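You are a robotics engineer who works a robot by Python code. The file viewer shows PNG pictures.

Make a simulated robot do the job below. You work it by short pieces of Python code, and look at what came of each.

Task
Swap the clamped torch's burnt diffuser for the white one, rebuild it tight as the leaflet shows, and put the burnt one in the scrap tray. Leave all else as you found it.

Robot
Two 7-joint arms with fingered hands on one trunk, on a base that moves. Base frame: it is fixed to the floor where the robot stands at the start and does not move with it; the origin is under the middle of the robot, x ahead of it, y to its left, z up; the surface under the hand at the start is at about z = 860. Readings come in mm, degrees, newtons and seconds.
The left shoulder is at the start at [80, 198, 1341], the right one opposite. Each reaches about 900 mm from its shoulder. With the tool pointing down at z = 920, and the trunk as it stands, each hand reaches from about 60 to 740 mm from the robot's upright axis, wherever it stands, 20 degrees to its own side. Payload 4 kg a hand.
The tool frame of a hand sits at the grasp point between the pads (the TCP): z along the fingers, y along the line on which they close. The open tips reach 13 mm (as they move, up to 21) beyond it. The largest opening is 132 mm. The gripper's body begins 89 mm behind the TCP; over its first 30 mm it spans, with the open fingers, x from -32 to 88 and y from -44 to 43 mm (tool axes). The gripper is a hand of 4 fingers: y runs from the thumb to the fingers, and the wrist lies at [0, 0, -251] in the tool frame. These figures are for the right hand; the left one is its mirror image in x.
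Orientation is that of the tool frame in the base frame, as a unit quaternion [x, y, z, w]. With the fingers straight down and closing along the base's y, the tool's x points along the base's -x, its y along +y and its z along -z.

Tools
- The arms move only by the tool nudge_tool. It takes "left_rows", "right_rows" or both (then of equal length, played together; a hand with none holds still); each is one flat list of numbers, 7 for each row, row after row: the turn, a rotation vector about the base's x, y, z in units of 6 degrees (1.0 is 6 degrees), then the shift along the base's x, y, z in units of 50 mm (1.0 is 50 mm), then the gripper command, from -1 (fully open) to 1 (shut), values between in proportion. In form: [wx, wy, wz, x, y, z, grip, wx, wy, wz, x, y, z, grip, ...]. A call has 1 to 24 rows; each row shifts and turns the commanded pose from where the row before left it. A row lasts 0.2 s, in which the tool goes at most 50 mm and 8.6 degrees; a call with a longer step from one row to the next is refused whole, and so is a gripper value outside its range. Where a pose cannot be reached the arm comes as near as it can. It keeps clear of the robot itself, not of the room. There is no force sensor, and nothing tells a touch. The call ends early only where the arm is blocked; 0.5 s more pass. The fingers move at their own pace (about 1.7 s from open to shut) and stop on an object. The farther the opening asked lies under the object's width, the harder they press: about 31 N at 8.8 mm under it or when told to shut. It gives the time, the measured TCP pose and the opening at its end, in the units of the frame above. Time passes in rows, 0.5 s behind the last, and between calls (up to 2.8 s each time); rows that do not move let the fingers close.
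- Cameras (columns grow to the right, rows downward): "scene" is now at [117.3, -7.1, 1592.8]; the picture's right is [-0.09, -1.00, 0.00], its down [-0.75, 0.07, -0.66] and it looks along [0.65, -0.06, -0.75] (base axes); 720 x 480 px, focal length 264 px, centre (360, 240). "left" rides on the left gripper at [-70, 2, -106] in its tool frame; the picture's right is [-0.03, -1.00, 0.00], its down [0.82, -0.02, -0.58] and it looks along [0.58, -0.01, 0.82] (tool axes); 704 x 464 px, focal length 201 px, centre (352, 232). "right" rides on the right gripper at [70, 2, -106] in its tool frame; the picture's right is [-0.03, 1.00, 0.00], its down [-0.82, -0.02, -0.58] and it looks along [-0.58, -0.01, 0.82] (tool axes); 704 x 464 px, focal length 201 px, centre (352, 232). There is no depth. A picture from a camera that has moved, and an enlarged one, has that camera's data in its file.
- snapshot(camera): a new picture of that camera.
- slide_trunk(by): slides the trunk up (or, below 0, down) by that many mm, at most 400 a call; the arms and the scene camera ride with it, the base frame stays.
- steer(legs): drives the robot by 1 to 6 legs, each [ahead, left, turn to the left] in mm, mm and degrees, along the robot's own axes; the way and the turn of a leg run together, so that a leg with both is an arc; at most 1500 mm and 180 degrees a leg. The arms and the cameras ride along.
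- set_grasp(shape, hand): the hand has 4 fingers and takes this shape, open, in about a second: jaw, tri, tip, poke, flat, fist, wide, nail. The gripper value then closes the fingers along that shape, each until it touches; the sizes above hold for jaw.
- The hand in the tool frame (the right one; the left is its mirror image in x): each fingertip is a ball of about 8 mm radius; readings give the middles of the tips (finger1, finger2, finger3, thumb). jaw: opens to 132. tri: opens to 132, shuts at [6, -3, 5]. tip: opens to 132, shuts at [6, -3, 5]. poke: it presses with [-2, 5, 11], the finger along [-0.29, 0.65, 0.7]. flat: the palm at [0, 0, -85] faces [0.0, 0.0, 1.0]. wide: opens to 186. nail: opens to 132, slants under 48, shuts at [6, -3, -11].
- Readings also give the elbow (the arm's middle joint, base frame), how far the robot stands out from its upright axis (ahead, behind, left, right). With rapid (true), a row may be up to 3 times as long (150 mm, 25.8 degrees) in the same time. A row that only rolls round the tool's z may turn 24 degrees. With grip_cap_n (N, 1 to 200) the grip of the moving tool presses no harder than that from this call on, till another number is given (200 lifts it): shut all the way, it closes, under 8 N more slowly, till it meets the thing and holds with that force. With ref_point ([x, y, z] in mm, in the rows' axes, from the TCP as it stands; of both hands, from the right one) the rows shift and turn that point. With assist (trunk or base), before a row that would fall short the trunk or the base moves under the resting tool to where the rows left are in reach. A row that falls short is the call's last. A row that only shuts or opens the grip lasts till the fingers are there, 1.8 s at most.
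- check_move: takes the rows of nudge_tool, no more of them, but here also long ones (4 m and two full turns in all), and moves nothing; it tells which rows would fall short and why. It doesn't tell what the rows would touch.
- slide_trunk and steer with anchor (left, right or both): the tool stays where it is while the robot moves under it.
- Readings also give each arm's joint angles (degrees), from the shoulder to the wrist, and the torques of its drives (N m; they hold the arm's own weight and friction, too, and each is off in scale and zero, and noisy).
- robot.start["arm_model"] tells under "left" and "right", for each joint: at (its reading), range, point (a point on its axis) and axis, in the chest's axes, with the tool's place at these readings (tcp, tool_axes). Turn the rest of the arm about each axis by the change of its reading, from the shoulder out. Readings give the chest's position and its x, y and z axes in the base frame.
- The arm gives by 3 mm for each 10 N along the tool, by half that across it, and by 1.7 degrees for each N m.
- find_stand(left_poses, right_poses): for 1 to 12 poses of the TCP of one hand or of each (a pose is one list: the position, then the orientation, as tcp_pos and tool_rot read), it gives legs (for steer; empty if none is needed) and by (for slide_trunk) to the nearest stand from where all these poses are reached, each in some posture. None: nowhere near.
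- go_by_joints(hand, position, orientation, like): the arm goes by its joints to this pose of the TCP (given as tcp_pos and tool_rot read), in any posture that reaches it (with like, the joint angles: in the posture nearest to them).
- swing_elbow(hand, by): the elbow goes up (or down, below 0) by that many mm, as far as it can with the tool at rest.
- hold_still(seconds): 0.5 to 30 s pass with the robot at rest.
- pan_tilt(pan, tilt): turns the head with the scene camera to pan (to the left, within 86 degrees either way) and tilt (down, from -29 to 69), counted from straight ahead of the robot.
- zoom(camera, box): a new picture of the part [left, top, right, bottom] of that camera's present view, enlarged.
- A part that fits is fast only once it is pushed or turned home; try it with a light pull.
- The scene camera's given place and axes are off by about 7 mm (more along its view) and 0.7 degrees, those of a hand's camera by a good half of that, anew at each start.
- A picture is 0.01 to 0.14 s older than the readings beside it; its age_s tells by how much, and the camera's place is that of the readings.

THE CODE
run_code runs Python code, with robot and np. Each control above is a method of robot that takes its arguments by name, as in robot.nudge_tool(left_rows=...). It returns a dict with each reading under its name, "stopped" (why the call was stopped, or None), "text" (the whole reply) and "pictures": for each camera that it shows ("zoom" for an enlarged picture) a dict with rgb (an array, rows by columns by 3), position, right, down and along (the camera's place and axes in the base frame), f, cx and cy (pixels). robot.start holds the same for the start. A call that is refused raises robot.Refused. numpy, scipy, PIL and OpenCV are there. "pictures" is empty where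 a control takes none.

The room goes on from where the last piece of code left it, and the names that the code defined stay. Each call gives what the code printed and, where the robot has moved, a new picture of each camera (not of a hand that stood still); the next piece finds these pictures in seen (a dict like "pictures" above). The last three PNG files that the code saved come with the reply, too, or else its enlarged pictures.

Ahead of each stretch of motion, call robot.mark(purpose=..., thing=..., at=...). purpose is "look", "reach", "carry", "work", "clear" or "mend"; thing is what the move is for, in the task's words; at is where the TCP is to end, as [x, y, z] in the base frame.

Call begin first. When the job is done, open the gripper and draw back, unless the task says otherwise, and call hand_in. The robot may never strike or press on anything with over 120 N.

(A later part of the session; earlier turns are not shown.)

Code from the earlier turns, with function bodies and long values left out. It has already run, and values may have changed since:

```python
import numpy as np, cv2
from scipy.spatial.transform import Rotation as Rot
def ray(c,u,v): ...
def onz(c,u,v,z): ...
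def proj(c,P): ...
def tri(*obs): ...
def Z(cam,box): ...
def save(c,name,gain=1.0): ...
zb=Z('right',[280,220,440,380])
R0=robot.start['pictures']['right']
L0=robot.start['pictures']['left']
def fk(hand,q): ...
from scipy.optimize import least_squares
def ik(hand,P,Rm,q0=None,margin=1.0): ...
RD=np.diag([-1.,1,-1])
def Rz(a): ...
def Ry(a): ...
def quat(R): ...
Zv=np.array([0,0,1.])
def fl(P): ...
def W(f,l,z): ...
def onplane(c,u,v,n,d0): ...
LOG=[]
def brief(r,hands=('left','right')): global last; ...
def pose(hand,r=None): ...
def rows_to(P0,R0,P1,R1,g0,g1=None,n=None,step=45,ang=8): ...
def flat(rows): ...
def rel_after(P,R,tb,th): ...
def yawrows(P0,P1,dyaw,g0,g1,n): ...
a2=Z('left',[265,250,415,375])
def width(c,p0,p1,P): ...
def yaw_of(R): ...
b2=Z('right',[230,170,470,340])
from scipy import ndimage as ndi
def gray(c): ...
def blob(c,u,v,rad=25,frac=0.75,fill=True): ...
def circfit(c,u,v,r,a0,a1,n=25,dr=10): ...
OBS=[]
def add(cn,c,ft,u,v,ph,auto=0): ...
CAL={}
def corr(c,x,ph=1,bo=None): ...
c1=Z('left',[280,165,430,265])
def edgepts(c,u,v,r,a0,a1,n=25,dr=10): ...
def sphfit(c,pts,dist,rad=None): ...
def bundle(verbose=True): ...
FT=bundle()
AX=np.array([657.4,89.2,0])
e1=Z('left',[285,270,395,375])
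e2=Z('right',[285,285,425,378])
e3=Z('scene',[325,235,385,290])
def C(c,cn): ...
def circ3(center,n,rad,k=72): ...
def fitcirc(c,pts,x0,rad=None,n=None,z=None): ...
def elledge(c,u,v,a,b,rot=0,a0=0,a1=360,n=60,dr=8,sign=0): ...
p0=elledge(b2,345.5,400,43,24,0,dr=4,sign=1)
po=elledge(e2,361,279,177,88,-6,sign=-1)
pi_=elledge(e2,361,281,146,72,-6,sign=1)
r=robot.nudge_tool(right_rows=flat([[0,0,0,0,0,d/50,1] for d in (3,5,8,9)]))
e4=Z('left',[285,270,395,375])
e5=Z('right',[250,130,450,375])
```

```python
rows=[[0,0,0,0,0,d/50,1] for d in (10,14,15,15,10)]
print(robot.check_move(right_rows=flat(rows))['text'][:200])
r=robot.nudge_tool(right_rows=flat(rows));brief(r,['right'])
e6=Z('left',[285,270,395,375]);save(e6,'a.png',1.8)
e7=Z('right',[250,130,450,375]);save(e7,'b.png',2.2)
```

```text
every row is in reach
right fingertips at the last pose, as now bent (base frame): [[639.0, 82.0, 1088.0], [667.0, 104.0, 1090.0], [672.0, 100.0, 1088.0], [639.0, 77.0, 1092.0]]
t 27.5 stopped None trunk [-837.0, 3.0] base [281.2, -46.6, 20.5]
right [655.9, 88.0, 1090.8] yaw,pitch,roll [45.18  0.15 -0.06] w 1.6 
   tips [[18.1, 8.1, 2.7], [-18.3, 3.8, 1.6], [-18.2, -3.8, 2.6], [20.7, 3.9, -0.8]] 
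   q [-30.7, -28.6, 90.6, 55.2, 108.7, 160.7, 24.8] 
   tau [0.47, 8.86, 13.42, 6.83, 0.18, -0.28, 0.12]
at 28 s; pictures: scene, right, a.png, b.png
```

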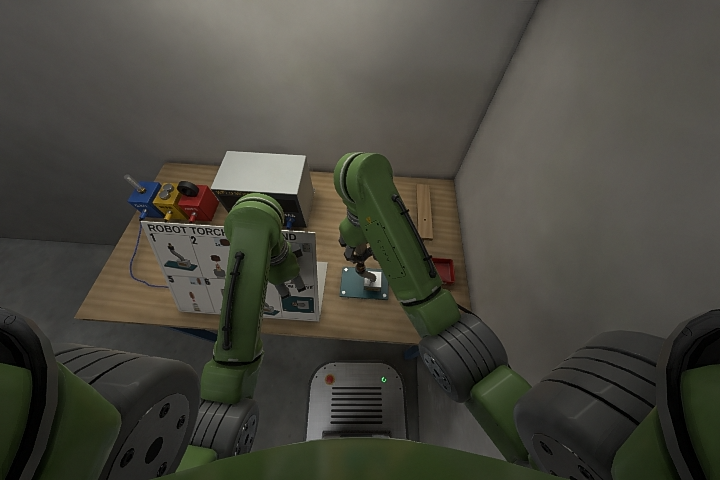

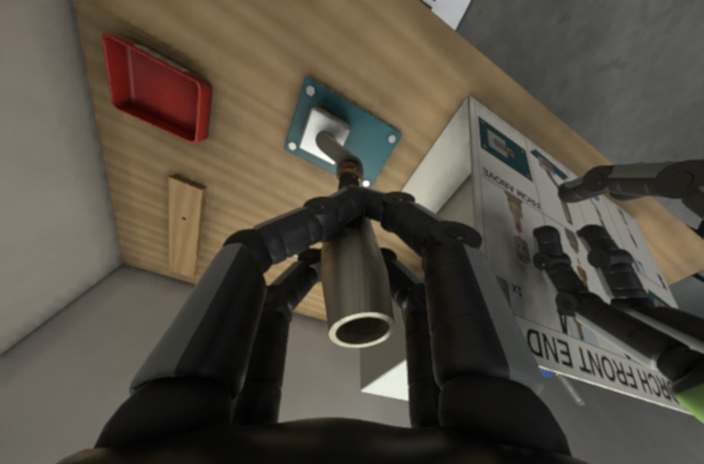

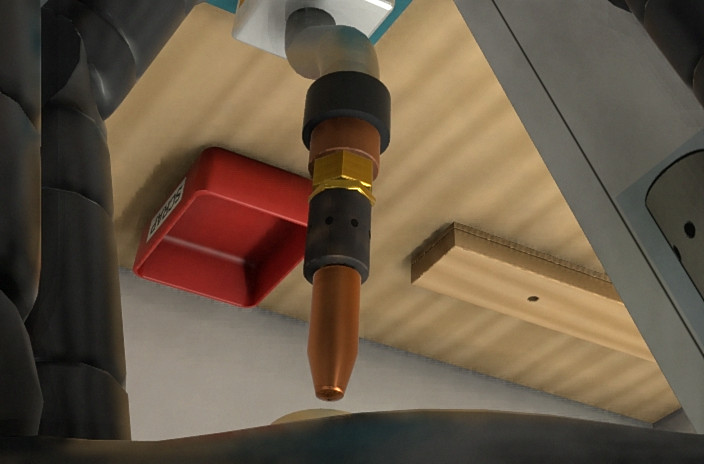

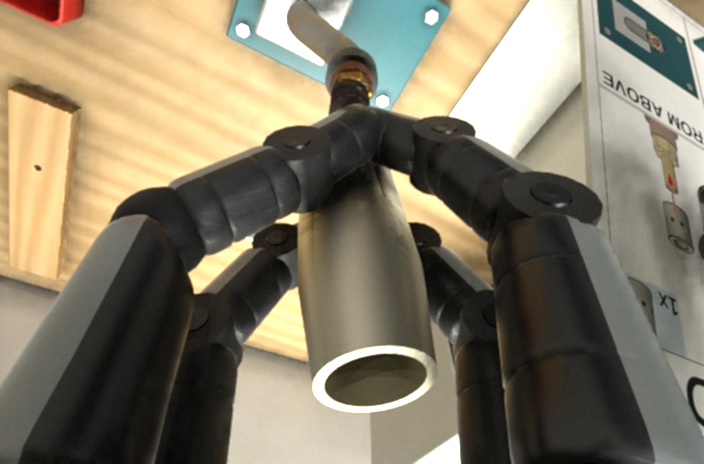

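```python
f1=Z('right',[300,295,420,375]);f2=Z('right',[290,200,430,350]);f3=Z('left',[300,310,370,375]);f4=Z('left',[305,275,375,335])
save(f1,'a.png',2.2);save(f2,'b.png',2.5);save(f3,'c.png',2.0)
def projs(c,X):
    q=np.array(X,float)-np.array(c['position']);zz=q@np.array(c['along'])
    return np.c_[c['cx']+c['f']*(q@np.array(c['right']))/zz,c['cy']+c['f']*(q@np.array(c['down']))/zz]
def dpoly(pts,poly):
    a=poly;b=np.roll(poly,-1,0);ab=b-a
    t=np.clip(((pts[:,None]-a)*ab).sum(2)/(ab**2).sum(1),0,1);d=pts[:,None]-(a+t[...,None]*ab)
    dist=np.linalg.norm(d,axis=2);k=dist.argmin(1);i=np.arange(len(pts))
    sg=np.sign(d[i,k,0]*ab[k,1]-d[i,k,1]*ab[k,0]);return dist[i,k]*sg
```

```text
at 28 s; pictures: a.png, b.png, c.png
```

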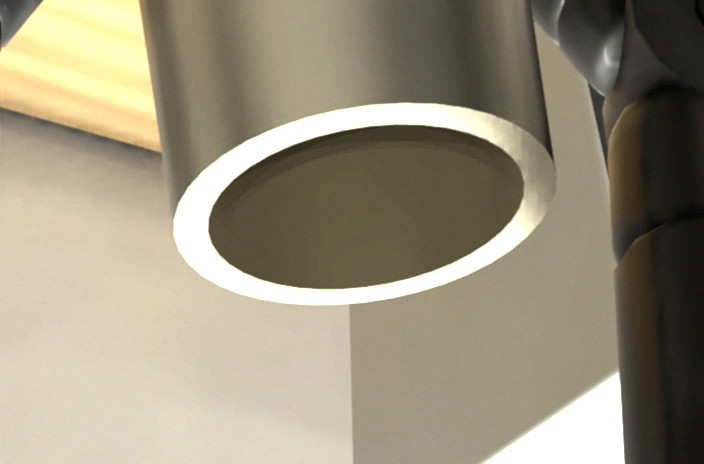

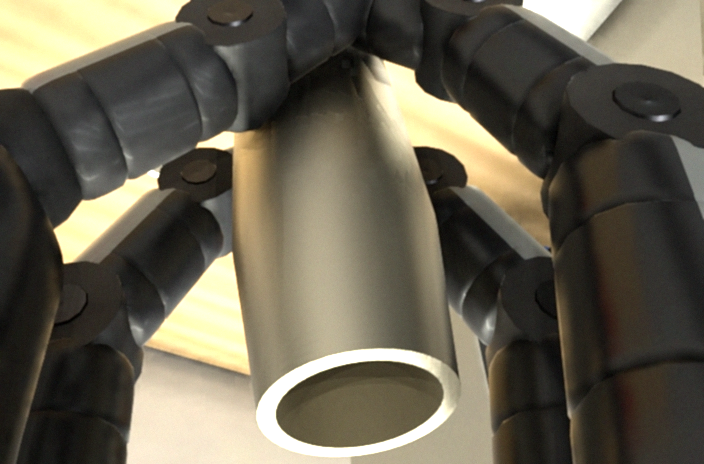

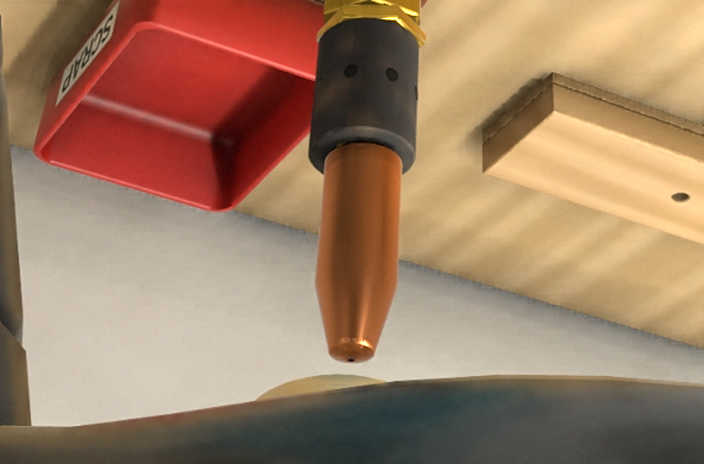

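```python
def fitrims(c,sets,x0):
    def f(q):
        return np.concatenate([dpoly(p,projs(c,circ3(q[:3],[q[3],q[4],1],rad,180))) for p,rad in sets])
    s=least_squares(f,np.r_[x0,0,0],loss='soft_l1',x_scale=[1,1,1,.02,.02]);return s.x,np.std(s.fun)
po=elledge(f1,365,204,194,96,-10,sign=-1,dr=7);pi_=elledge(f1,366,207,160,77,-10,sign=1,dr=7)
Pr,Rr=pose('right')
x,sd=fitrims(C(f1,'right'),[(po,12.0),(pi_,9.75)],Pr+[0,0,62]);n=np.r_[x[3:5],1];n/=np.linalg.norm(n)
print('top',x[:3],'tool',Rr.T@(x[:3]-Pr),'n',n,'tool n',Rr.T@n,'tilt',np.degrees(np.arccos(n[2])),sd)
bot=x[:3]-84*n;print('bottom',bot,Rr.T@(bot-Pr))
cf3=C(f3,'left');ce6=C(e6,'left')
print('lowest rim px pred',projs(cf3,circ3(bot,n,14.5))[np.argmin(projs(cf3,circ3(bot,n,14.5))[:,1])],'seen (335,375)')
def zonaxis(c,u,v,rad=0,ax=None):
    ax=AX if ax is None else ax
    p,d=ray(c,u,v);h=d[:2]/np.linalg.norm(d[:2]);s=(ax[:2]-p[:2])@h
    lat=np.cross(np.r_[h,0],np.r_[ax[:2]-p[:2],0])[2]
    return round(p[2]+(s-rad)*d[2]/np.linalg.norm(d[:2]),1),round(lat,2)
print('tip top',zonaxis(cf3,351,353),'cone start',zonaxis(cf3,357,285),'tip bottom near',zonaxis(cf3,363,143,7),'diff top near',zonaxis(cf3,364,125,10),'diff top centre',zonaxis(cf3,362,158),'diff bottom near',zonaxis(cf3,368,17,10),'holes',zonaxis(cf3,371,72,10))
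print('collar top near',zonaxis(ce6,347,100,15),'insul bottom',zonaxis(ce6,346,118,11),'insul top',zonaxis(ce6,345,147,11))
for zz,p0,p1 in [(1040,(318,240),(400,242)),(1020,(313,100),(417,102)),(1060,(328,350),(375,351))]: print(zz,width(cf3,p0,p1,AX+[0,0,zz]))
print('insul',width(ce6,(310,150),(381,152),AX+[0,0,987]),'collar',width(ce6,(304,115),(391,117),AX+[0,0,975]))
```

```text
top [ 653.34   93.55 1148.9 ] tool [ -1.98   5.67 -58.12] n [-0.06  0.1   0.99] tool n [-0.03  0.11 -0.99] tilt 6.753672194595296 1.5458682338672236
bottom [ 658.44   85.09 1065.49] [ 0.21 -3.82 25.32]
lowest rim px pred [329.77 338.56] seen (335,375)
tip top (np.float64(1061.3), np.float64(-0.95)) cone start (np.float64(1051.0), np.float64(-1.21)) tip bottom near (np.float64(1030.8), np.float64(-0.65)) diff top near (np.float64(1029.2), np.float64(-0.62)) diff top centre (np.float64(1029.6), np.float64(-0.65)) diff bottom near (np.float64(1008.4), np.float64(-0.02)) holes (np.float64(1019.3), np.float64(-1.27))
collar top near (np.float64(980.4), np.float64(-0.46)) insul bottom (np.float64(984.3), np.float64(-0.53)) insul top (np.float64(995.1), np.float64(-0.83))
1040 13.926607526027148
1020 18.987160940954237
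1060 7.487083389459692
insul 23.039039697424332 collar 29.21864122870494
at 28 s; pictures: none, as the robot has not moved
```

```python
print('board corner bottom/top',zonaxis(cf3,553,73,0,FT['BL']),zonaxis(cf3,554,111,0,FT['BL']),zonaxis(cf3,482,129,0,FT['BR']),zonaxis(cf3,483,172,0,FT['BR']))
g1=Z('right',[85,20,235,160]);save(g1,'a.png',1.8)
g2=Z('scene',[400,235,480,310]);save(g2,'b.png',1.8)
czb=corr(zb,CAL['right'])
for n_,pl,pr in [('tray far-right',(251,307),(228,236)),('near-right',(135,274),(166,143)),('near-left',(200,191),(360,93))]:
    X,e=tri((ce6,*pl),(czb,*pr));print(n_,X,fl(X),e)
print('far-left',fl(onz(czb,400,200,885)))
```

```text
board corner bottom/top (np.float64(856.1), np.float64(-1.47)) (np.float64(871.1), np.float64(-1.17)) (np.float64(853.7), np.float64(-0.07)) (np.float64(871.0), np.float64(-0.39))
tray far-right [ 835.59 -169.12  883.01] [ 757.28 -391.57  883.01] [0.34, 0.34]
near-right [ 762.15 -190.26  884.05] [ 680.87 -391.78  884.05] [0.99, 0.99]
near-left [731.17 -96.4  885.31] [ 676.78 -293.02  885.31] [1.33, 1.33]
far-left [ 752.05 -292.17  885.  ]
at 28 s; pictures: a.png, b.png
```

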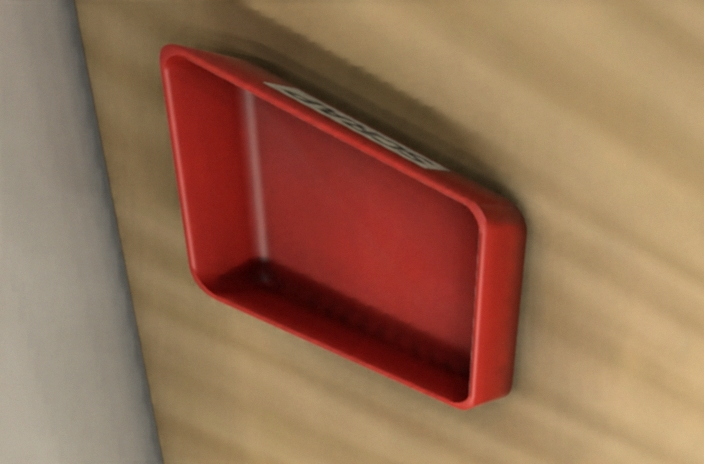

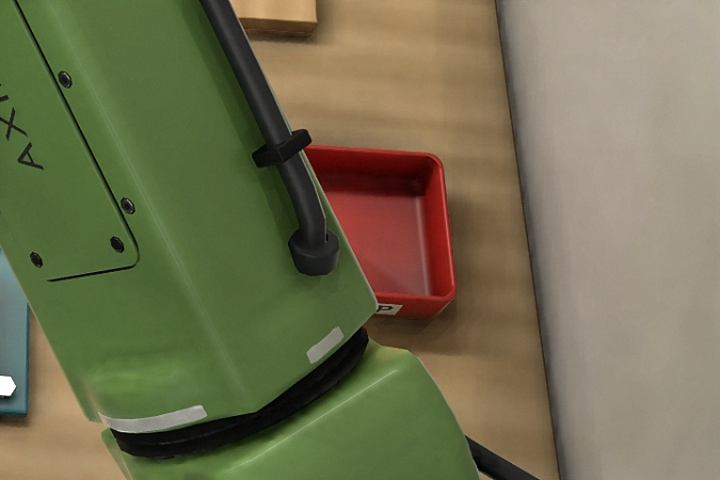

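```python
from scipy.spatial.transform import Slerp
CMD={'right':[np.array([657.1,89.0,1090.2]),Rz(45)@RD,1.0],'left':[pose('left')[0],Rz(136.67)@RD,0.66]}
def bez(ctrl,t):
    p=np.array(ctrl,float)
    while len(p)>1: p=(1-t)*p[:-1]+t*p[1:]
    return p[0]
def path(hand,ctrl,R1=None,g1=None,n=None,vmax=42,amax=8.0,dyaw=None,rspan=(0,1),gspan=(0,1),start=None):
    P0,R0,g0=start or CMD[hand];g1=g0 if g1 is None else g1
    ctrl=[P0]+[np.array(c,float) for c in ctrl]
    ts=np.linspace(0,1,201);pts=np.array([bez(ctrl,t) for t in ts]);s=np.r_[0,np.cumsum(np.linalg.norm(np.diff(pts,axis=0),axis=1))]
    rv=np.array([0,0,dyaw],float) if dyaw is not None else (np.zeros(3) if R1 is None else Rot.from_matrix(R1@R0.T).as_rotvec(degrees=True))
    def build(n):
        w=np.minimum(1,np.minimum(np.arange(n)+0.7,n-np.arange(n)-0.4)/2.0);u=np.r_[0,np.cumsum(w)]/w.sum()
        Ps=np.array([[np.interp(x*s[-1],s,pts[:,k]) for k in range(3)] for x in u]) if s[-1]>1e-9 else np.tile(P0,(n+1,1))
        ur=np.clip((u-rspan[0])/(rspan[1]-rspan[0]),0,1);ug=np.clip((u-gspan[0])/(gspan[1]-gspan[0]),0,1)
        return [list(rv*(ur[i+1]-ur[i])/6)+list((Ps[i+1]-Ps[i])/50)+[g0+(g1-g0)*ug[i+1]] for i in range(n)]
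    if n: return build(n)
    for n in range(1,80):
        rows=build(n);A=np.array(rows)
        if np.linalg.norm(A[:,3:6],axis=1).max()*50<=vmax and np.linalg.norm(A[:,:3],axis=1).max()*6<=amax: return rows
def endof(st,rows,ref=None):
    P,R,g=st;P=np.array(P,float);off=np.zeros(3) if ref is None else np.array(ref,float)
    for r in rows:
        dR=Rot.from_rotvec(np.array(r[:3])*6,degrees=True).as_matrix()
        P=P+off+np.array(r[3:6])*50;off=dR@off;P=P-off;R=dR@R;g=r[6]
    return [P,R,g]
def go(left=None,right=None,check=True,**kw):
    if left and right:
        n=max(len(left),len(right))
        left=left+[[0]*6+[left[-1][6]]]*(n-len(left));right=right+[[0]*6+[right[-1][6]]]*(n-len(right))
    a={}
    if left:a['left_rows']=flat(left)
    if right:a['right_rows']=flat(right)
    if check:
        t=robot.check_move(**a,**{k:v for k,v in kw.items() if k=='ref_point'})['text']
        if 'fall short' in t: print('NOT MOVED:',t);return None
    r=robot.nudge_tool(**a,**kw)
    hs=[h for h,x in (('left',left),('right',right)) if x]
    brief(r,hs)
    for h,x in (('left',left),('right',right)):
        if x:
            CMD[h]=endof(CMD[h],x,kw.get('ref_point'));P,R=pose(h)
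            print('   cmd',CMD[h][0],'meas-cmd',P-CMD[h][0],'rot err',Rot.from_matrix(R@CMD[h][1].T).as_rotvec(degrees=True))
    extra=[l for l in r['text'].split('\n') if any(k in l for k in ('short','block','stop','back'))]
    if extra: print(extra)
    return r
def align(a,b):
    a=a/np.linalg.norm(a);b=b/np.linalg.norm(b);ax=np.cross(a,b);s=np.linalg.norm(ax)
    return np.eye(3) if s<1e-9 else Rot.from_rotvec(ax/s*np.arctan2(s,a@b)).as_matrix()
nt=np.array([-0.03,0.108,-0.99]);bt=np.array([0.2,-3.6,22.5])
R1=Rz(15)@align(CMD['right'][1]@nt,Zv)@CMD['right'][1]
SPOT=W(600,-262,855)
P1=SPOT+[0,0,9]-R1@bt
rows=path('right',[W(630,-200,1096),W(600,-262,1060),P1+[0,0,90],P1],R1=R1,rspan=(0.12,0.85),vmax=38)
print(len(rows),P1)
robot.mark(purpose='carry',thing='nozzle of the torch',at=[float(x) for x in P1-[0,0,9]])
r=go(right=rows)
h1=Z('right',[300,295,420,375]);save(h1,'a.png',2.2)
h2=Z('scene',[370,260,460,340]);save(h2,'b.png',2.0)
h3=Z('left',[265,250,415,375]);save(h3,'c.png',2.0)
```

```text
11 [647.59 -87.45 886.75]
t 30.1 stopped None trunk [-837.0, 3.0] base [281.1, -46.6, 20.5]
right [647.8, -87.6, 887.3] yaw,pitch,roll [60.13 -1.7   5.91] w 1.6 
   tips [[18.1, 8.1, 2.7], [-18.3, 3.8, 1.6], [-18.2, -3.8, 2.6], [20.7, 3.9, -0.8]] 
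   q [-0.9, -40.6, 50.2, 86.9, 143.3, 122.5, 9.7] 
   tau [0.4, 2.4, 9.47, 7.14, 0.31, -0.17, 0.13]
   cmd [647.59 -87.45 886.75] meas-cmd [ 0.21 -0.15  0.55] rot err [-0.18 -0.26  0.21]
at 30 s; pictures: scene, right, a.png, b.png, c.png
```

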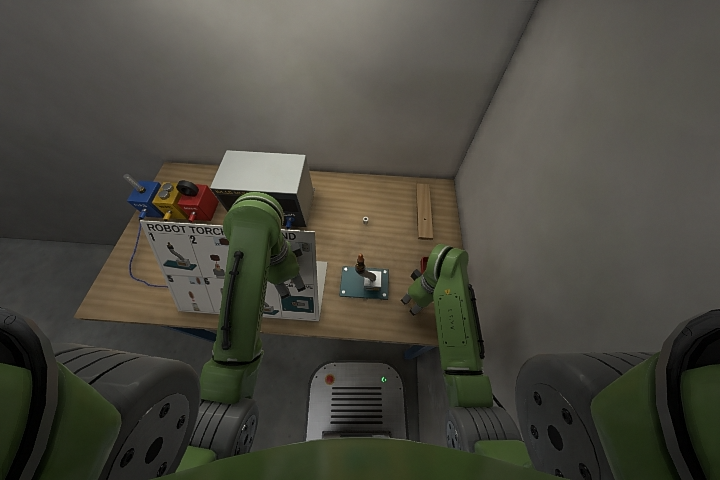

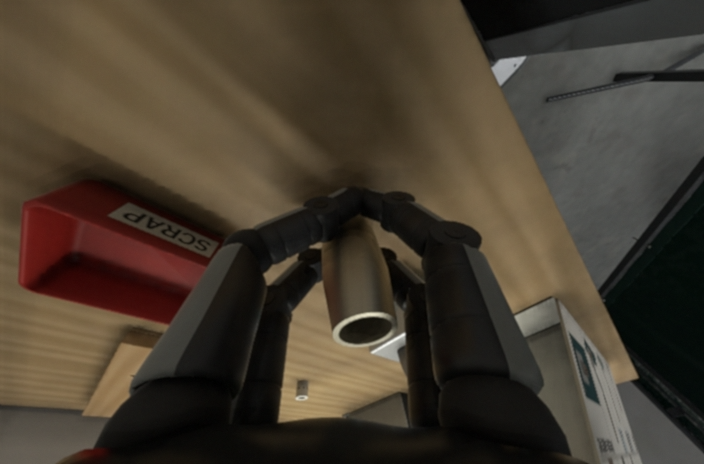

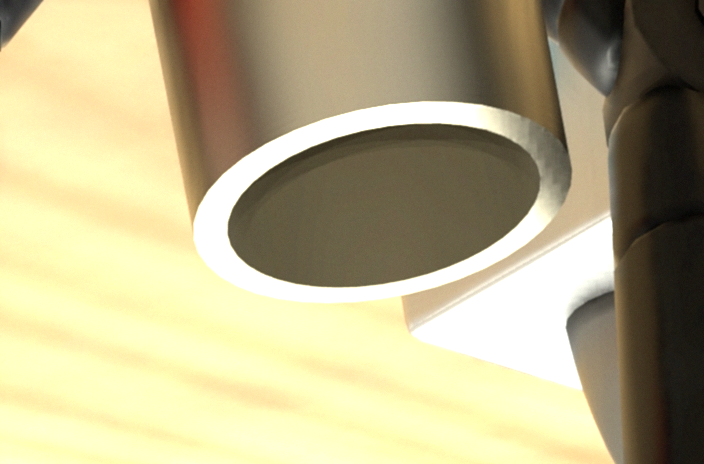

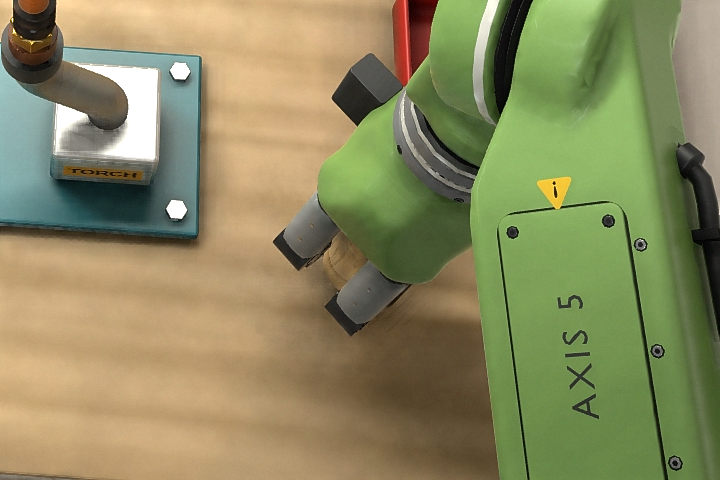

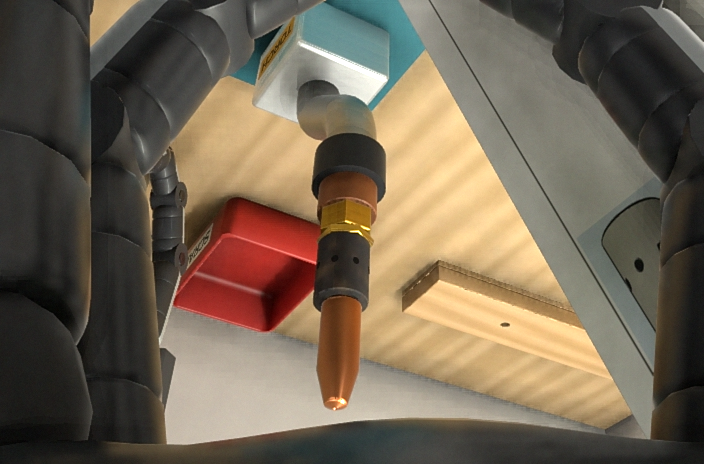

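```python
r=go(right=[[0,0,0,0,0,-d/50,1] for d in (5,3.5,2.5)])
h4=Z('right',[300,295,420,375]);save(h4,'a.png',2.2)
```

```text
t 31.0 stopped None trunk [-837.0, 3.0] base [281.2, -46.6, 20.5]
right [647.3, -88.8, 878.3] yaw,pitch,roll [60.28 -1.9   5.79] w 1.6 
   tips [[18.1, 8.1, 2.7], [-18.3, 3.8, 1.6], [-18.2, -3.8, 2.6], [20.7, 3.9, -0.8]] 
   q [-0.6, -39.7, 48.6, 86.4, 144.6, 120.3, 10.6] 
   tau [0.9, 2.17, 7.6, 5.02, 0.18, -0.18, 0.04]
   cmd [647.59 -87.45 875.75] meas-cmd [-0.29 -1.35  2.55] rot err [-0.06 -0.47  0.36]
at 31 s; pictures: scene, right, a.png
```

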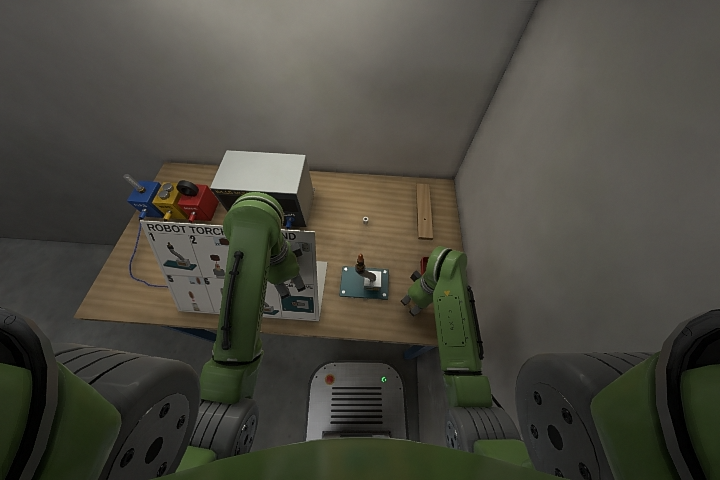

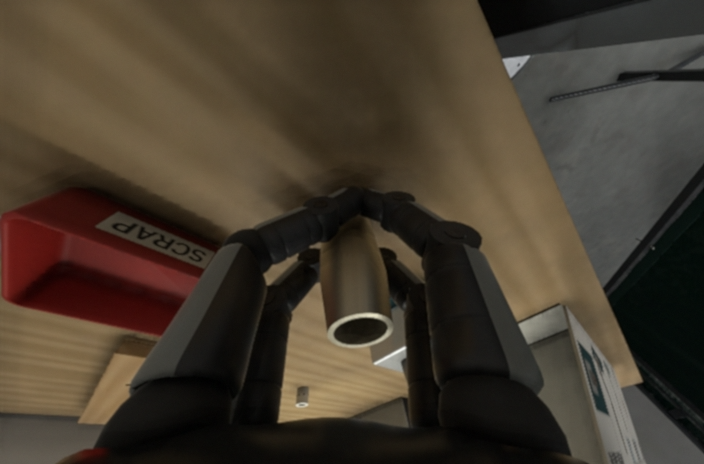

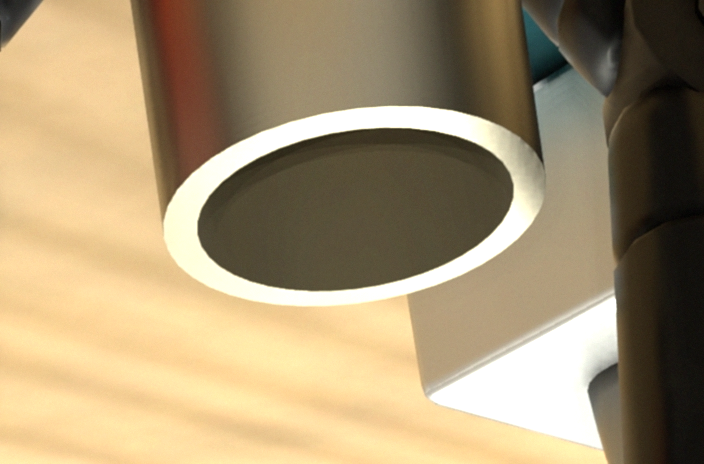

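```python
robot.mark(purpose='clear',thing='nozzle of the torch',at=[647.5,-88,878])
r=go(right=[[0,0,0,0,0,dz/50,g] for dz,g in ((0,0.95),(0.5,0.9),(0.5,0.85),(0.5,0.8),(0.5,0.74),(0,0.66),(0,0.5),(0,0.3))])
h5=Z('right',[270,170,450,370]);save(h5,'a.png',2.2)
```

```text
t 33.9 stopped None trunk [-837.0, 3.0] base [281.1, -46.6, 20.5]
right [647.7, -87.8, 878.6] yaw,pitch,roll [60.13 -1.7   5.91] w 44.7 
   tips [[17.6, 31.6, 5.3], [-18.5, 31.0, 6.3], [-18.3, -30.3, 5.1], [18.1, -31.4, 6.1]] 
   q [-0.8, -39.8, 48.5, 86.4, 144.6, 120.3, 10.7] 
   tau [0.69, 2.58, 8.82, 6.55, 0.18, -0.14, 0.09]
   cmd [647.59 -87.45 877.75] meas-cmd [ 0.11 -0.35  0.85] rot err [-0.18 -0.26  0.21]
at 34 s; pictures: scene, right, a.png
```

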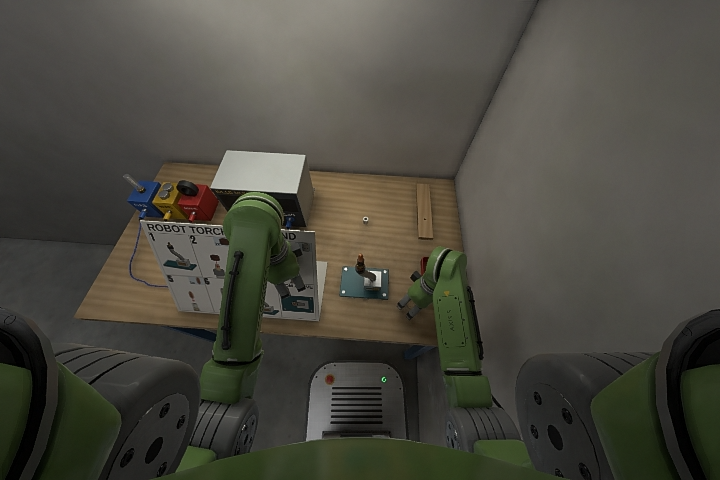

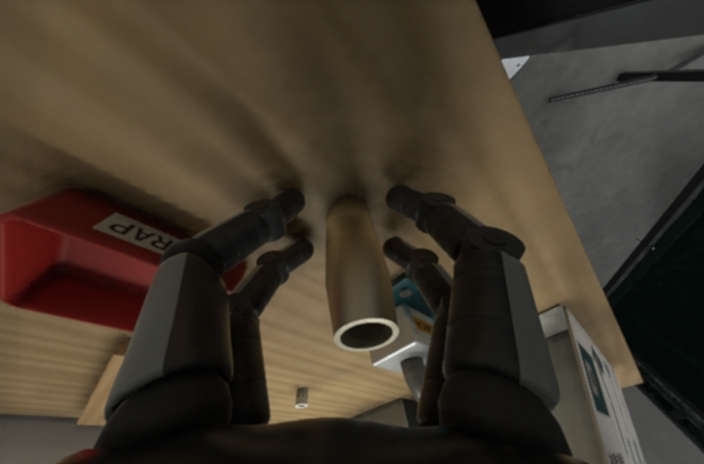

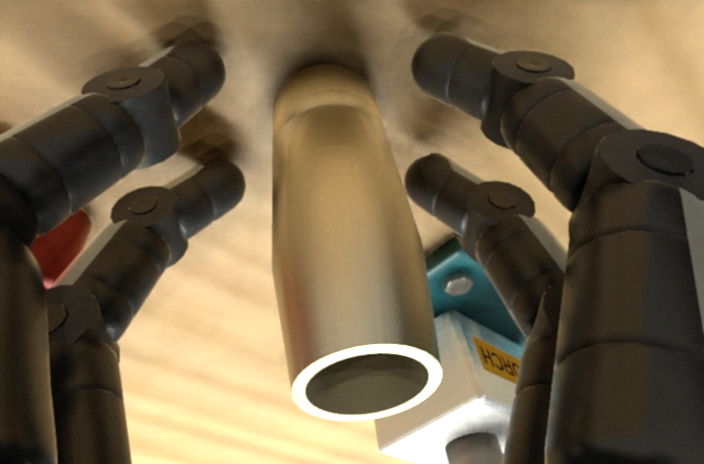

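```python
ch5=C(h5,'right');po=elledge(h5,367,382,77,38,-8,sign=-1,dr=5)
print('nozzle top',fitcirc(ch5,po,SPOT+[0,0,84],rad=12.05,n=[0,0,1]), SPOT)
AX=np.array([658.0,89.6,0])
def tcp_for(pt,R,tool_pt): return np.array(pt,float)-R@np.array(tool_pt,float)
Pw=W(615,-305,1040)
rr=path('right',[CMD['right'][0]+[0,0,120],CMD['right'][0]+[0,0,150],Pw],R1=Rz(95)@RD,g1=0.3,rspan=(0.4,1),n=16)
RL=Rz(22)@RD
PL=tcp_for(AX+[0,0,1073],RL,[18,0,5])
lr=path('left',[W(585,0,1075),W(620,-80,1080),PL],dyaw=22-136.67,g1=0.55,n=18)
print(PL,np.abs(np.array(rr)[:,:3]).max()*6,np.abs(np.array(lr)[:,:3]).max()*6)
robot.mark(purpose='reach',thing='contact tip of the torch',at=[float(x) for x in PL-[0,0,30]])
r=go(left=lr,right=rr)
```

```text
nozzle top (array([647.26, -85.88, 938.71]), array([0., 0., 1.]), 12.05, np.float64(0.06548837423879814)) [648.82 -87.6  855.  ]
[ 674.69   96.34 1078.  ] 4.074877909252927 7.034969325153384
t 38.5 stopped None trunk [-837.0, 3.0] base [281.2, -46.6, 20.5]
left [675.3, 95.9, 1080.1] yaw,pitch,roll [22.01 -0.25  0.07] w 28.7 
   tips [[-17.8, 22.2, 6.0], [18.0, 22.2, 5.2], [17.9, -21.7, 6.9], [-17.4, -23.4, 5.2]] 
   q [-31.1, -18.8, 80.6, 56.6, 75.1, -165.0, -162.3] 
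   tau [0.62, 9.93, 11.98, 7.04, -0.16, -0.16, -0.05]
right [674.7, -125.6, 1040.1] yaw,pitch,roll [95.43 -0.15 -0.17] w 44.9 
   tips [[17.6, 31.6, 5.3], [-18.5, 31.0, 6.3], [-18.3, -30.3, 5.1], [18.1, -31.4, 6.1]] 
   q [3.7, -59.2, 87.8, 84.2, 119.9, 147.9, -48.5] 
   tau [0.63, 2.4, 10.8, 6.49, 0.08, -0.25, 0.09]
   cmd [ 674.69   96.34 1078.  ] meas-cmd [ 0.61 -0.44  2.1 ] rot err [ 0.16 -0.2   0.01]
   cmd [ 675.03 -124.85 1040.  ] meas-cmd [-0.33 -0.75  0.1 ] rot err [ 0.17 -0.15  0.43]
at 39 s; pictures: scene, right, left
```

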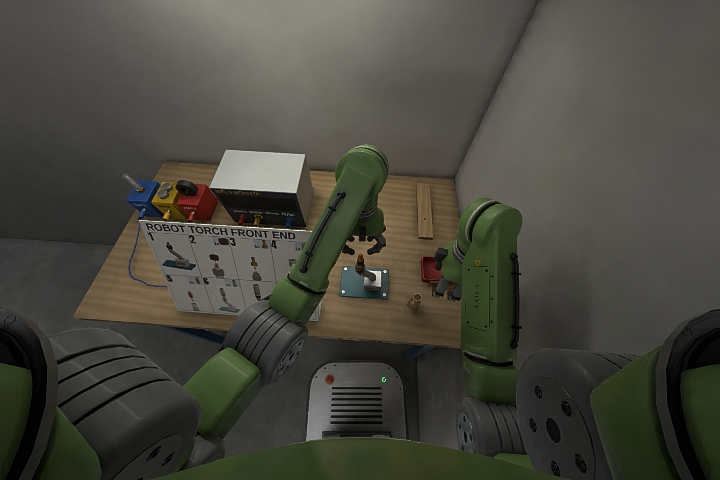

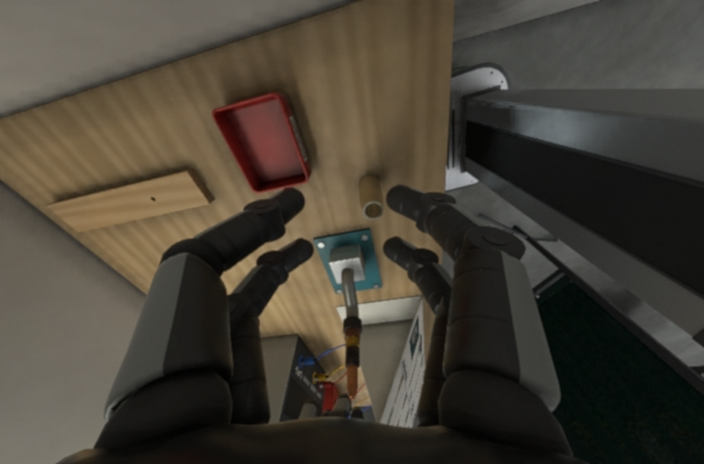

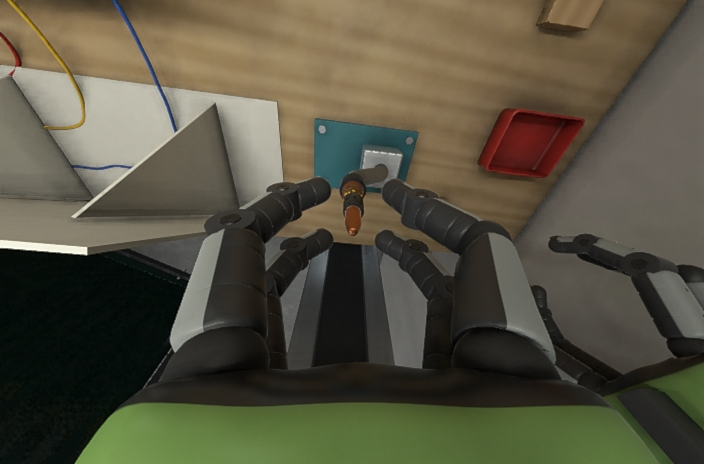

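```python
NZS=np.array([647.26,-85.88,855.0])
i1=Z('left',[295,170,410,270]);save(i1,'a.png',1.8)
i2=Z('right',[300,345,410,425]);save(np.rot90(i2['rgb'],2),'b.png',2.2)
i3=Z('scene',[135,215,325,330]);save(i3,'c.png',1.8)
i4=Z('scene',[305,220,425,300])
```

```text
at 39 s; pictures: a.png, b.png, c.png
```

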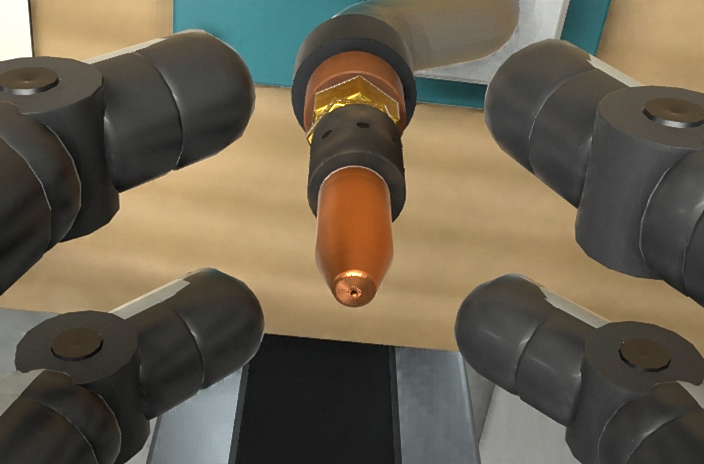

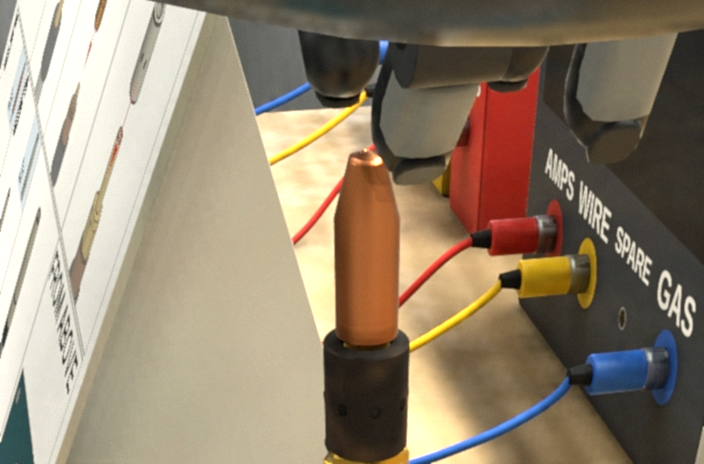

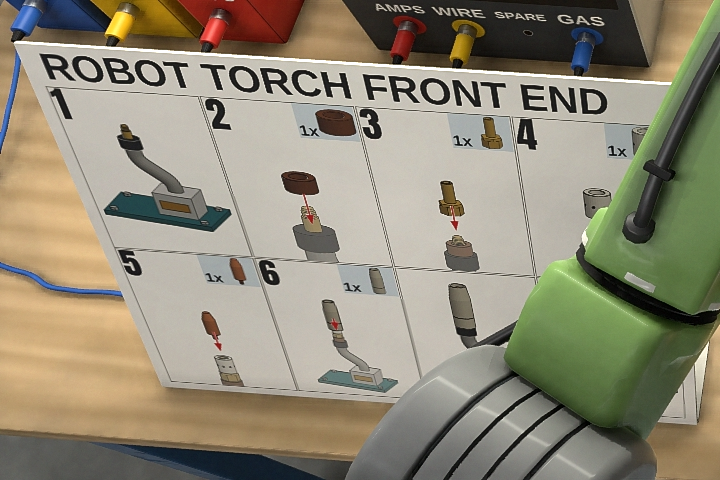

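```python
j1=Z('left',[300,105,440,200]);j2=Z('right',[300,225,400,300]);j3=Z('right',[335,165,410,225])
cj=C(j1,'left')
for f in ('FL','FR'): add('left',j1,f,*proj(cj,FT[f]),1,22)
cj=C(j2,'right')
for f in ('FR','NR'): add('right',j2,f,*proj(cj,FT[f]),1,22)
add('left',i1,'TT',354.5,292,1);add('right',i2,'TT',338,311,1);add('left',f3,'TT',351.5,359,1)
FT=bundle()
Pl,Rl=pose('left');print('tip top in left tool',Rl.T@(FT['TT']-Pl))
ci1=C(i1,'left');print('own view only',Rl.T@(onz(ci1,354.5,292,FT['TT'][2])-Pl))
save(j1,'a.png',1.8);save(j2,'b.png',1.8);save(i4,'c.png',1.8)
```

```text
check left FL (np.float64(112.58774514577945), np.float64(112.5148811643254)) (np.float64(118.36927374301676), np.float64(118.0463687150838))
check left FR (np.float64(538.8061432225363), np.float64(171.70779814835322)) (np.float64(535.4230769230769), np.float64(164.01282051282053))
check right FR (np.float64(173.42658081496862), np.float64(116.22914210647316)) (np.float64(172.78851540616247), np.float64(125.70448179271709))
check right NR (np.float64(444.05936227593725), np.float64(68.83654631559699)) (np.float64(441.3041237113402), np.float64(72.68041237113403))
  tip right [-0.27  0.18]
  tip right [ 0.18 -0.05]
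  tip right [0.27 0.15]
  tip right [-0.17  0.3 ]
  tip left [-0.01  0.3 ]
  tip left [-0.03 -0.84]
  tip left [ 0.72 -0.58]
  tip left [-0.19  0.69]
scene [-1.12 -4.21  2.8  -0.74  0.61 -0.28] [2.09 2.02 2.36 0.15 0.14 0.14]
right [ 2.13 -4.62  7.09  0.11 -0.14 -0.26] [0.45 0.4  0.52 0.13 0.13 0.1 ]
left [-0.95  0.18 -1.19  0.26  0.11 -0.07] [0.46 0.41 0.77 0.12 0.14 0.14]
base [ 0.17 -0.21  0.08] cost 19.34946489427375
BL [882.19 -45.6  870.43] [1.64 0.8  1.6 ]
BR [897.26 -93.01 870.42] [1.83 0.92 1.72]
DF [882.77 151.26 877.62] [2.28 1.08 2.43]
FL [681.75 146.94 867.55] [0.52 0.57 0.85]
FR [718.15  24.69 867.56] [0.53 0.45 0.84]
HO [962.94 -47.37 870.76] [2.07 0.89 1.73]
NL [608.07 124.99 867.56] [0.49 0.56 0.84]
NR [644.48   2.7  867.55] [0.42 0.39 0.84]
NZ [ 657.62   88.93 1063.71] [0.5  0.51 0.58]
TT [ 658.5    87.5  1062.64] [0.42 0.4  0.63]
tip top in left tool [18.8  -1.51 17.38]
own view only [19.05 -1.85 17.38]
at 39 s; pictures: a.png, b.png, c.png
```

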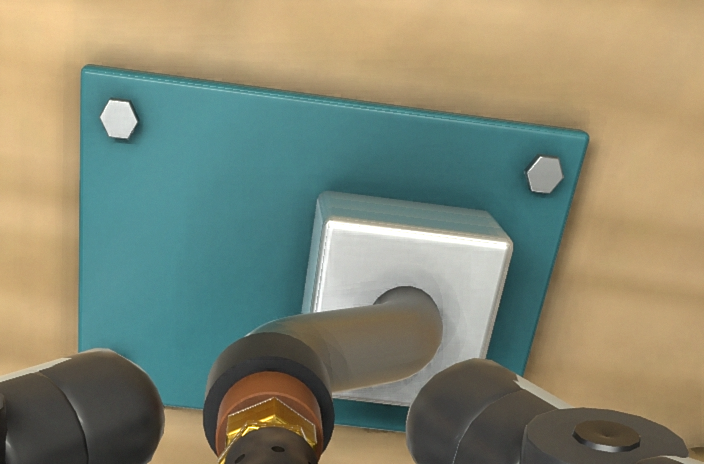

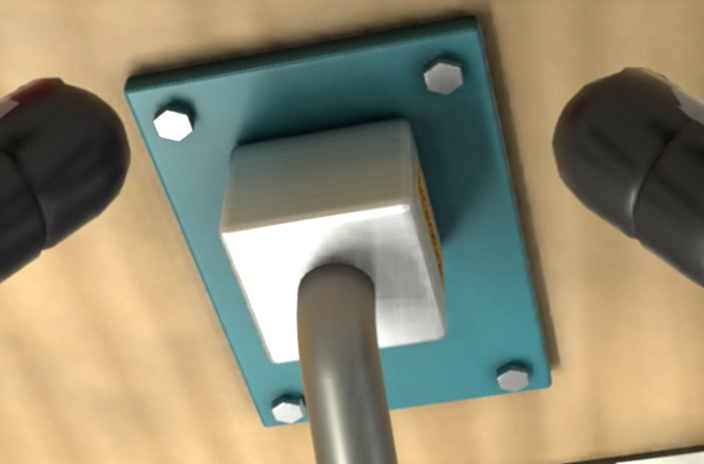

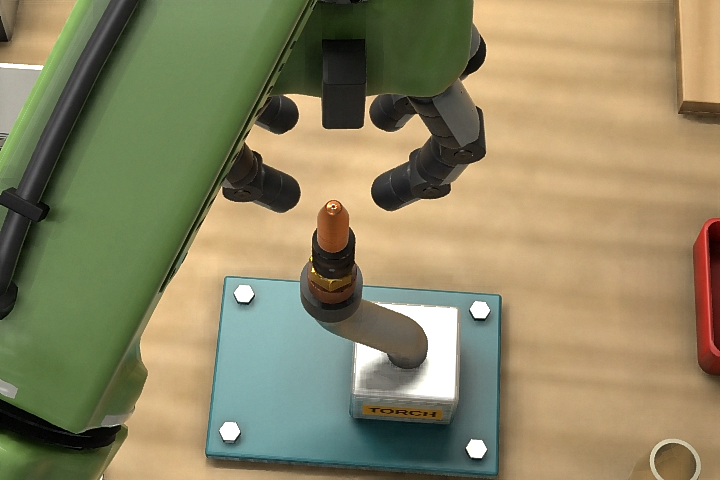

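```python
OBS=[o for o in OBS if not ((o[1]['f']==j1['f'] and np.allclose(o[1]['position'],j1['position']) and o[2] in('FL','FR')) or (o[1]['f']==j2['f'] and np.allclose(o[1]['position'],j2['position']) and o[2] in('FR','NR')))]
add('left',j1,'FL',119,118.5,1);add('left',j1,'FR',545,174,1)
for f,p in dict(FR=(173.5,124),NR=(443,76),FL=(288,409),NL=(513,378)).items(): add('right',j2,f,*p,1)
for f,p in dict(FL=(244,294),FR=(480,310),NL=(230,431),NR=(476,448)).items(): add('scene',i4,f,*p,1,14)
add('scene',i4,'TT',333.5,206.5,1)
FT=bundle()
Pl,Rl=pose('left');print('tip top in left tool',Rl.T@(FT['TT']-Pl))
ci1=C(i1,'left');print('own view only',Rl.T@(onz(ci1,354.5,292,FT['TT'][2])-Pl))
for t in last['left_fingertips']: print(t,proj(ci1,Pl+Rl@np.array(t)))
for a in [(197,93,60,-80,60),(208,322,53,-80,60),(509,327,53,120,260),(545,101,60,120,260)]:
    pts=edgepts(i1,*a,dr=7);print(sphfit(i1,pts,123 if a[1]<200 else 142,8))
```

```text
tip right [-0.31  0.34]
  tip right [ 0.05 -0.  ]
  tip right [0.25 0.19]
  tip right [-0.11  0.36]
  tip left [-0.02  0.11]
  tip left [ 0.02 -0.89]
  tip left [ 0.98 -0.57]
  tip left [0.05 0.52]
scene [ 0.52 -6.39  7.87 -0.89  0.5  -0.35] [1.72 1.65 2.22 0.12 0.13 0.13]
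right [ 1.57 -4.83  6.9   0.05  0.1  -0.29] [0.43 0.36 0.51 0.11 0.13 0.1 ]
left [-0.48  0.03 -0.43  0.17 -0.14 -0.14] [0.44 0.39 0.77 0.11 0.14 0.13]
base [0.61 0.43 0.09] cost 25.95898329871099
BL [878.62 -44.53 873.39] [1.51 0.79 1.45]
BR [893.4  -91.4  873.57] [1.68 0.88 1.55]
DF [878.95 150.48 880.32] [2.19 1.08 2.33]
FL [680.22 145.78 870.1 ] [0.51 0.58 0.78]
FR [716.67  24.91 870.11] [0.5  0.46 0.77]
HO [958.23 -46.15 873.91] [1.89 0.87 1.53]
NL [607.38 123.98 870.1 ] [0.48 0.55 0.77]
NR [643.68   2.87 870.1 ] [0.4  0.4  0.77]
NZ [ 657.64   88.53 1063.82] [0.49 0.46 0.57]
TT [ 657.79   88.13 1062.59] [0.38 0.42 0.56]
tip top in left tool [19.22 -0.66 17.42]
own view only [19.17 -1.67 17.42]
[-17.8, 22.2, 6.0] [178.98 106.02]
[18.0, 22.2, 5.2] [196.49 328.71]
[17.9, -21.7, 6.9] [485.73 328.56]
[-17.4, -23.4, 5.2] [530.91 121.34]
(array([190.84,  96.64,   8.  ]), np.float64(0.928095483642367))
(array([209.39, 323.48,   8.  ]), np.float64(0.8251730133693954))
(array([508.95, 330.17,   8.  ]), np.float64(0.6634271942801697))
(array([550.08, 105.91,   8.  ]), np.float64(0.6932602081612143))
at 39 s; pictures: none, as the robot has not moved
```

```python
def mount(c,P,R):
    A=np.array([c['right'],c['down'],c['along']],float).T
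    return R.T@(np.array(c['position'])-P),R.T@A
for nm,c,rd,h in [('L0',L0,robot.start,'left'),('c1',c1,[l for l in LOG if l['time_s']==20.1][0],'left'),('a2',a2,[l for l in LOG if l['time_s']==17.1][0],'left'),('i1',i1,last,'left'),('R0',R0,robot.start,'right'),('b2',b2,[l for l in LOG if l['time_s']==20.1][0],'right'),('i2',i2,last,'right'),('h5',h5,[l for l in LOG if l['time_s']==33.9][0],'right'),('f1',f1,[l for l in LOG if l['time_s']==27.5][0],'right')]:
    t,A=mount(c,*pose(h,rd));print(nm,t,np.round(A.T.ravel(),4).tolist())
```

```text
L0 [ -69.51    0.41 -107.16] [-0.0239, -0.9997, -0.0004, 0.8159, -0.0192, -0.5778, 0.5775, -0.014, 0.8162]
c1 [ -68.08    2.93 -107.98] [-0.0236, -0.9997, 0.0007, 0.8163, -0.0196, -0.5773, 0.5771, -0.0131, 0.8166]
a2 [ -69.16    3.54 -106.68] [-0.0239, -0.9997, -0.0014, 0.8155, -0.0186, -0.5785, 0.5783, -0.0149, 0.8157]
i1 [ -68.7     0.58 -105.8 ] [-0.0276, -0.9996, 0.0008, 0.8149, -0.023, -0.5792, 0.579, -0.0153, 0.8151]
R0 [  69.6    0.5 -107.3] [-0.0259, 0.9997, 0.001, -0.8169, -0.0206, -0.5763, -0.5761, -0.0157, 0.8172]
b2 [  69.      3.09 -107.09] [-0.0287, 0.9996, -0.001, -0.8171, -0.024, -0.5759, -0.5757, -0.0158, 0.8175]
i2 [  69.96    0.33 -108.79] [-0.0266, 0.9997, -0.0014, -0.8178, -0.0225, -0.575, -0.5749, -0.0141, 0.8181]
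h5 [  71.54    1.99 -106.43] [-0.0268, 0.9996, 0.0028, -0.8156, -0.0202, -0.5781, -0.578, -0.0177, 0.8159]
f1 [  69.57    1.52 -105.02] [-0.0251, 0.9997, 0.0017, -0.8159, -0.0196, -0.5779, -0.5777, -0.0158, 0.8161]
at 39 s; pictures: none, as the robot has not moved
```

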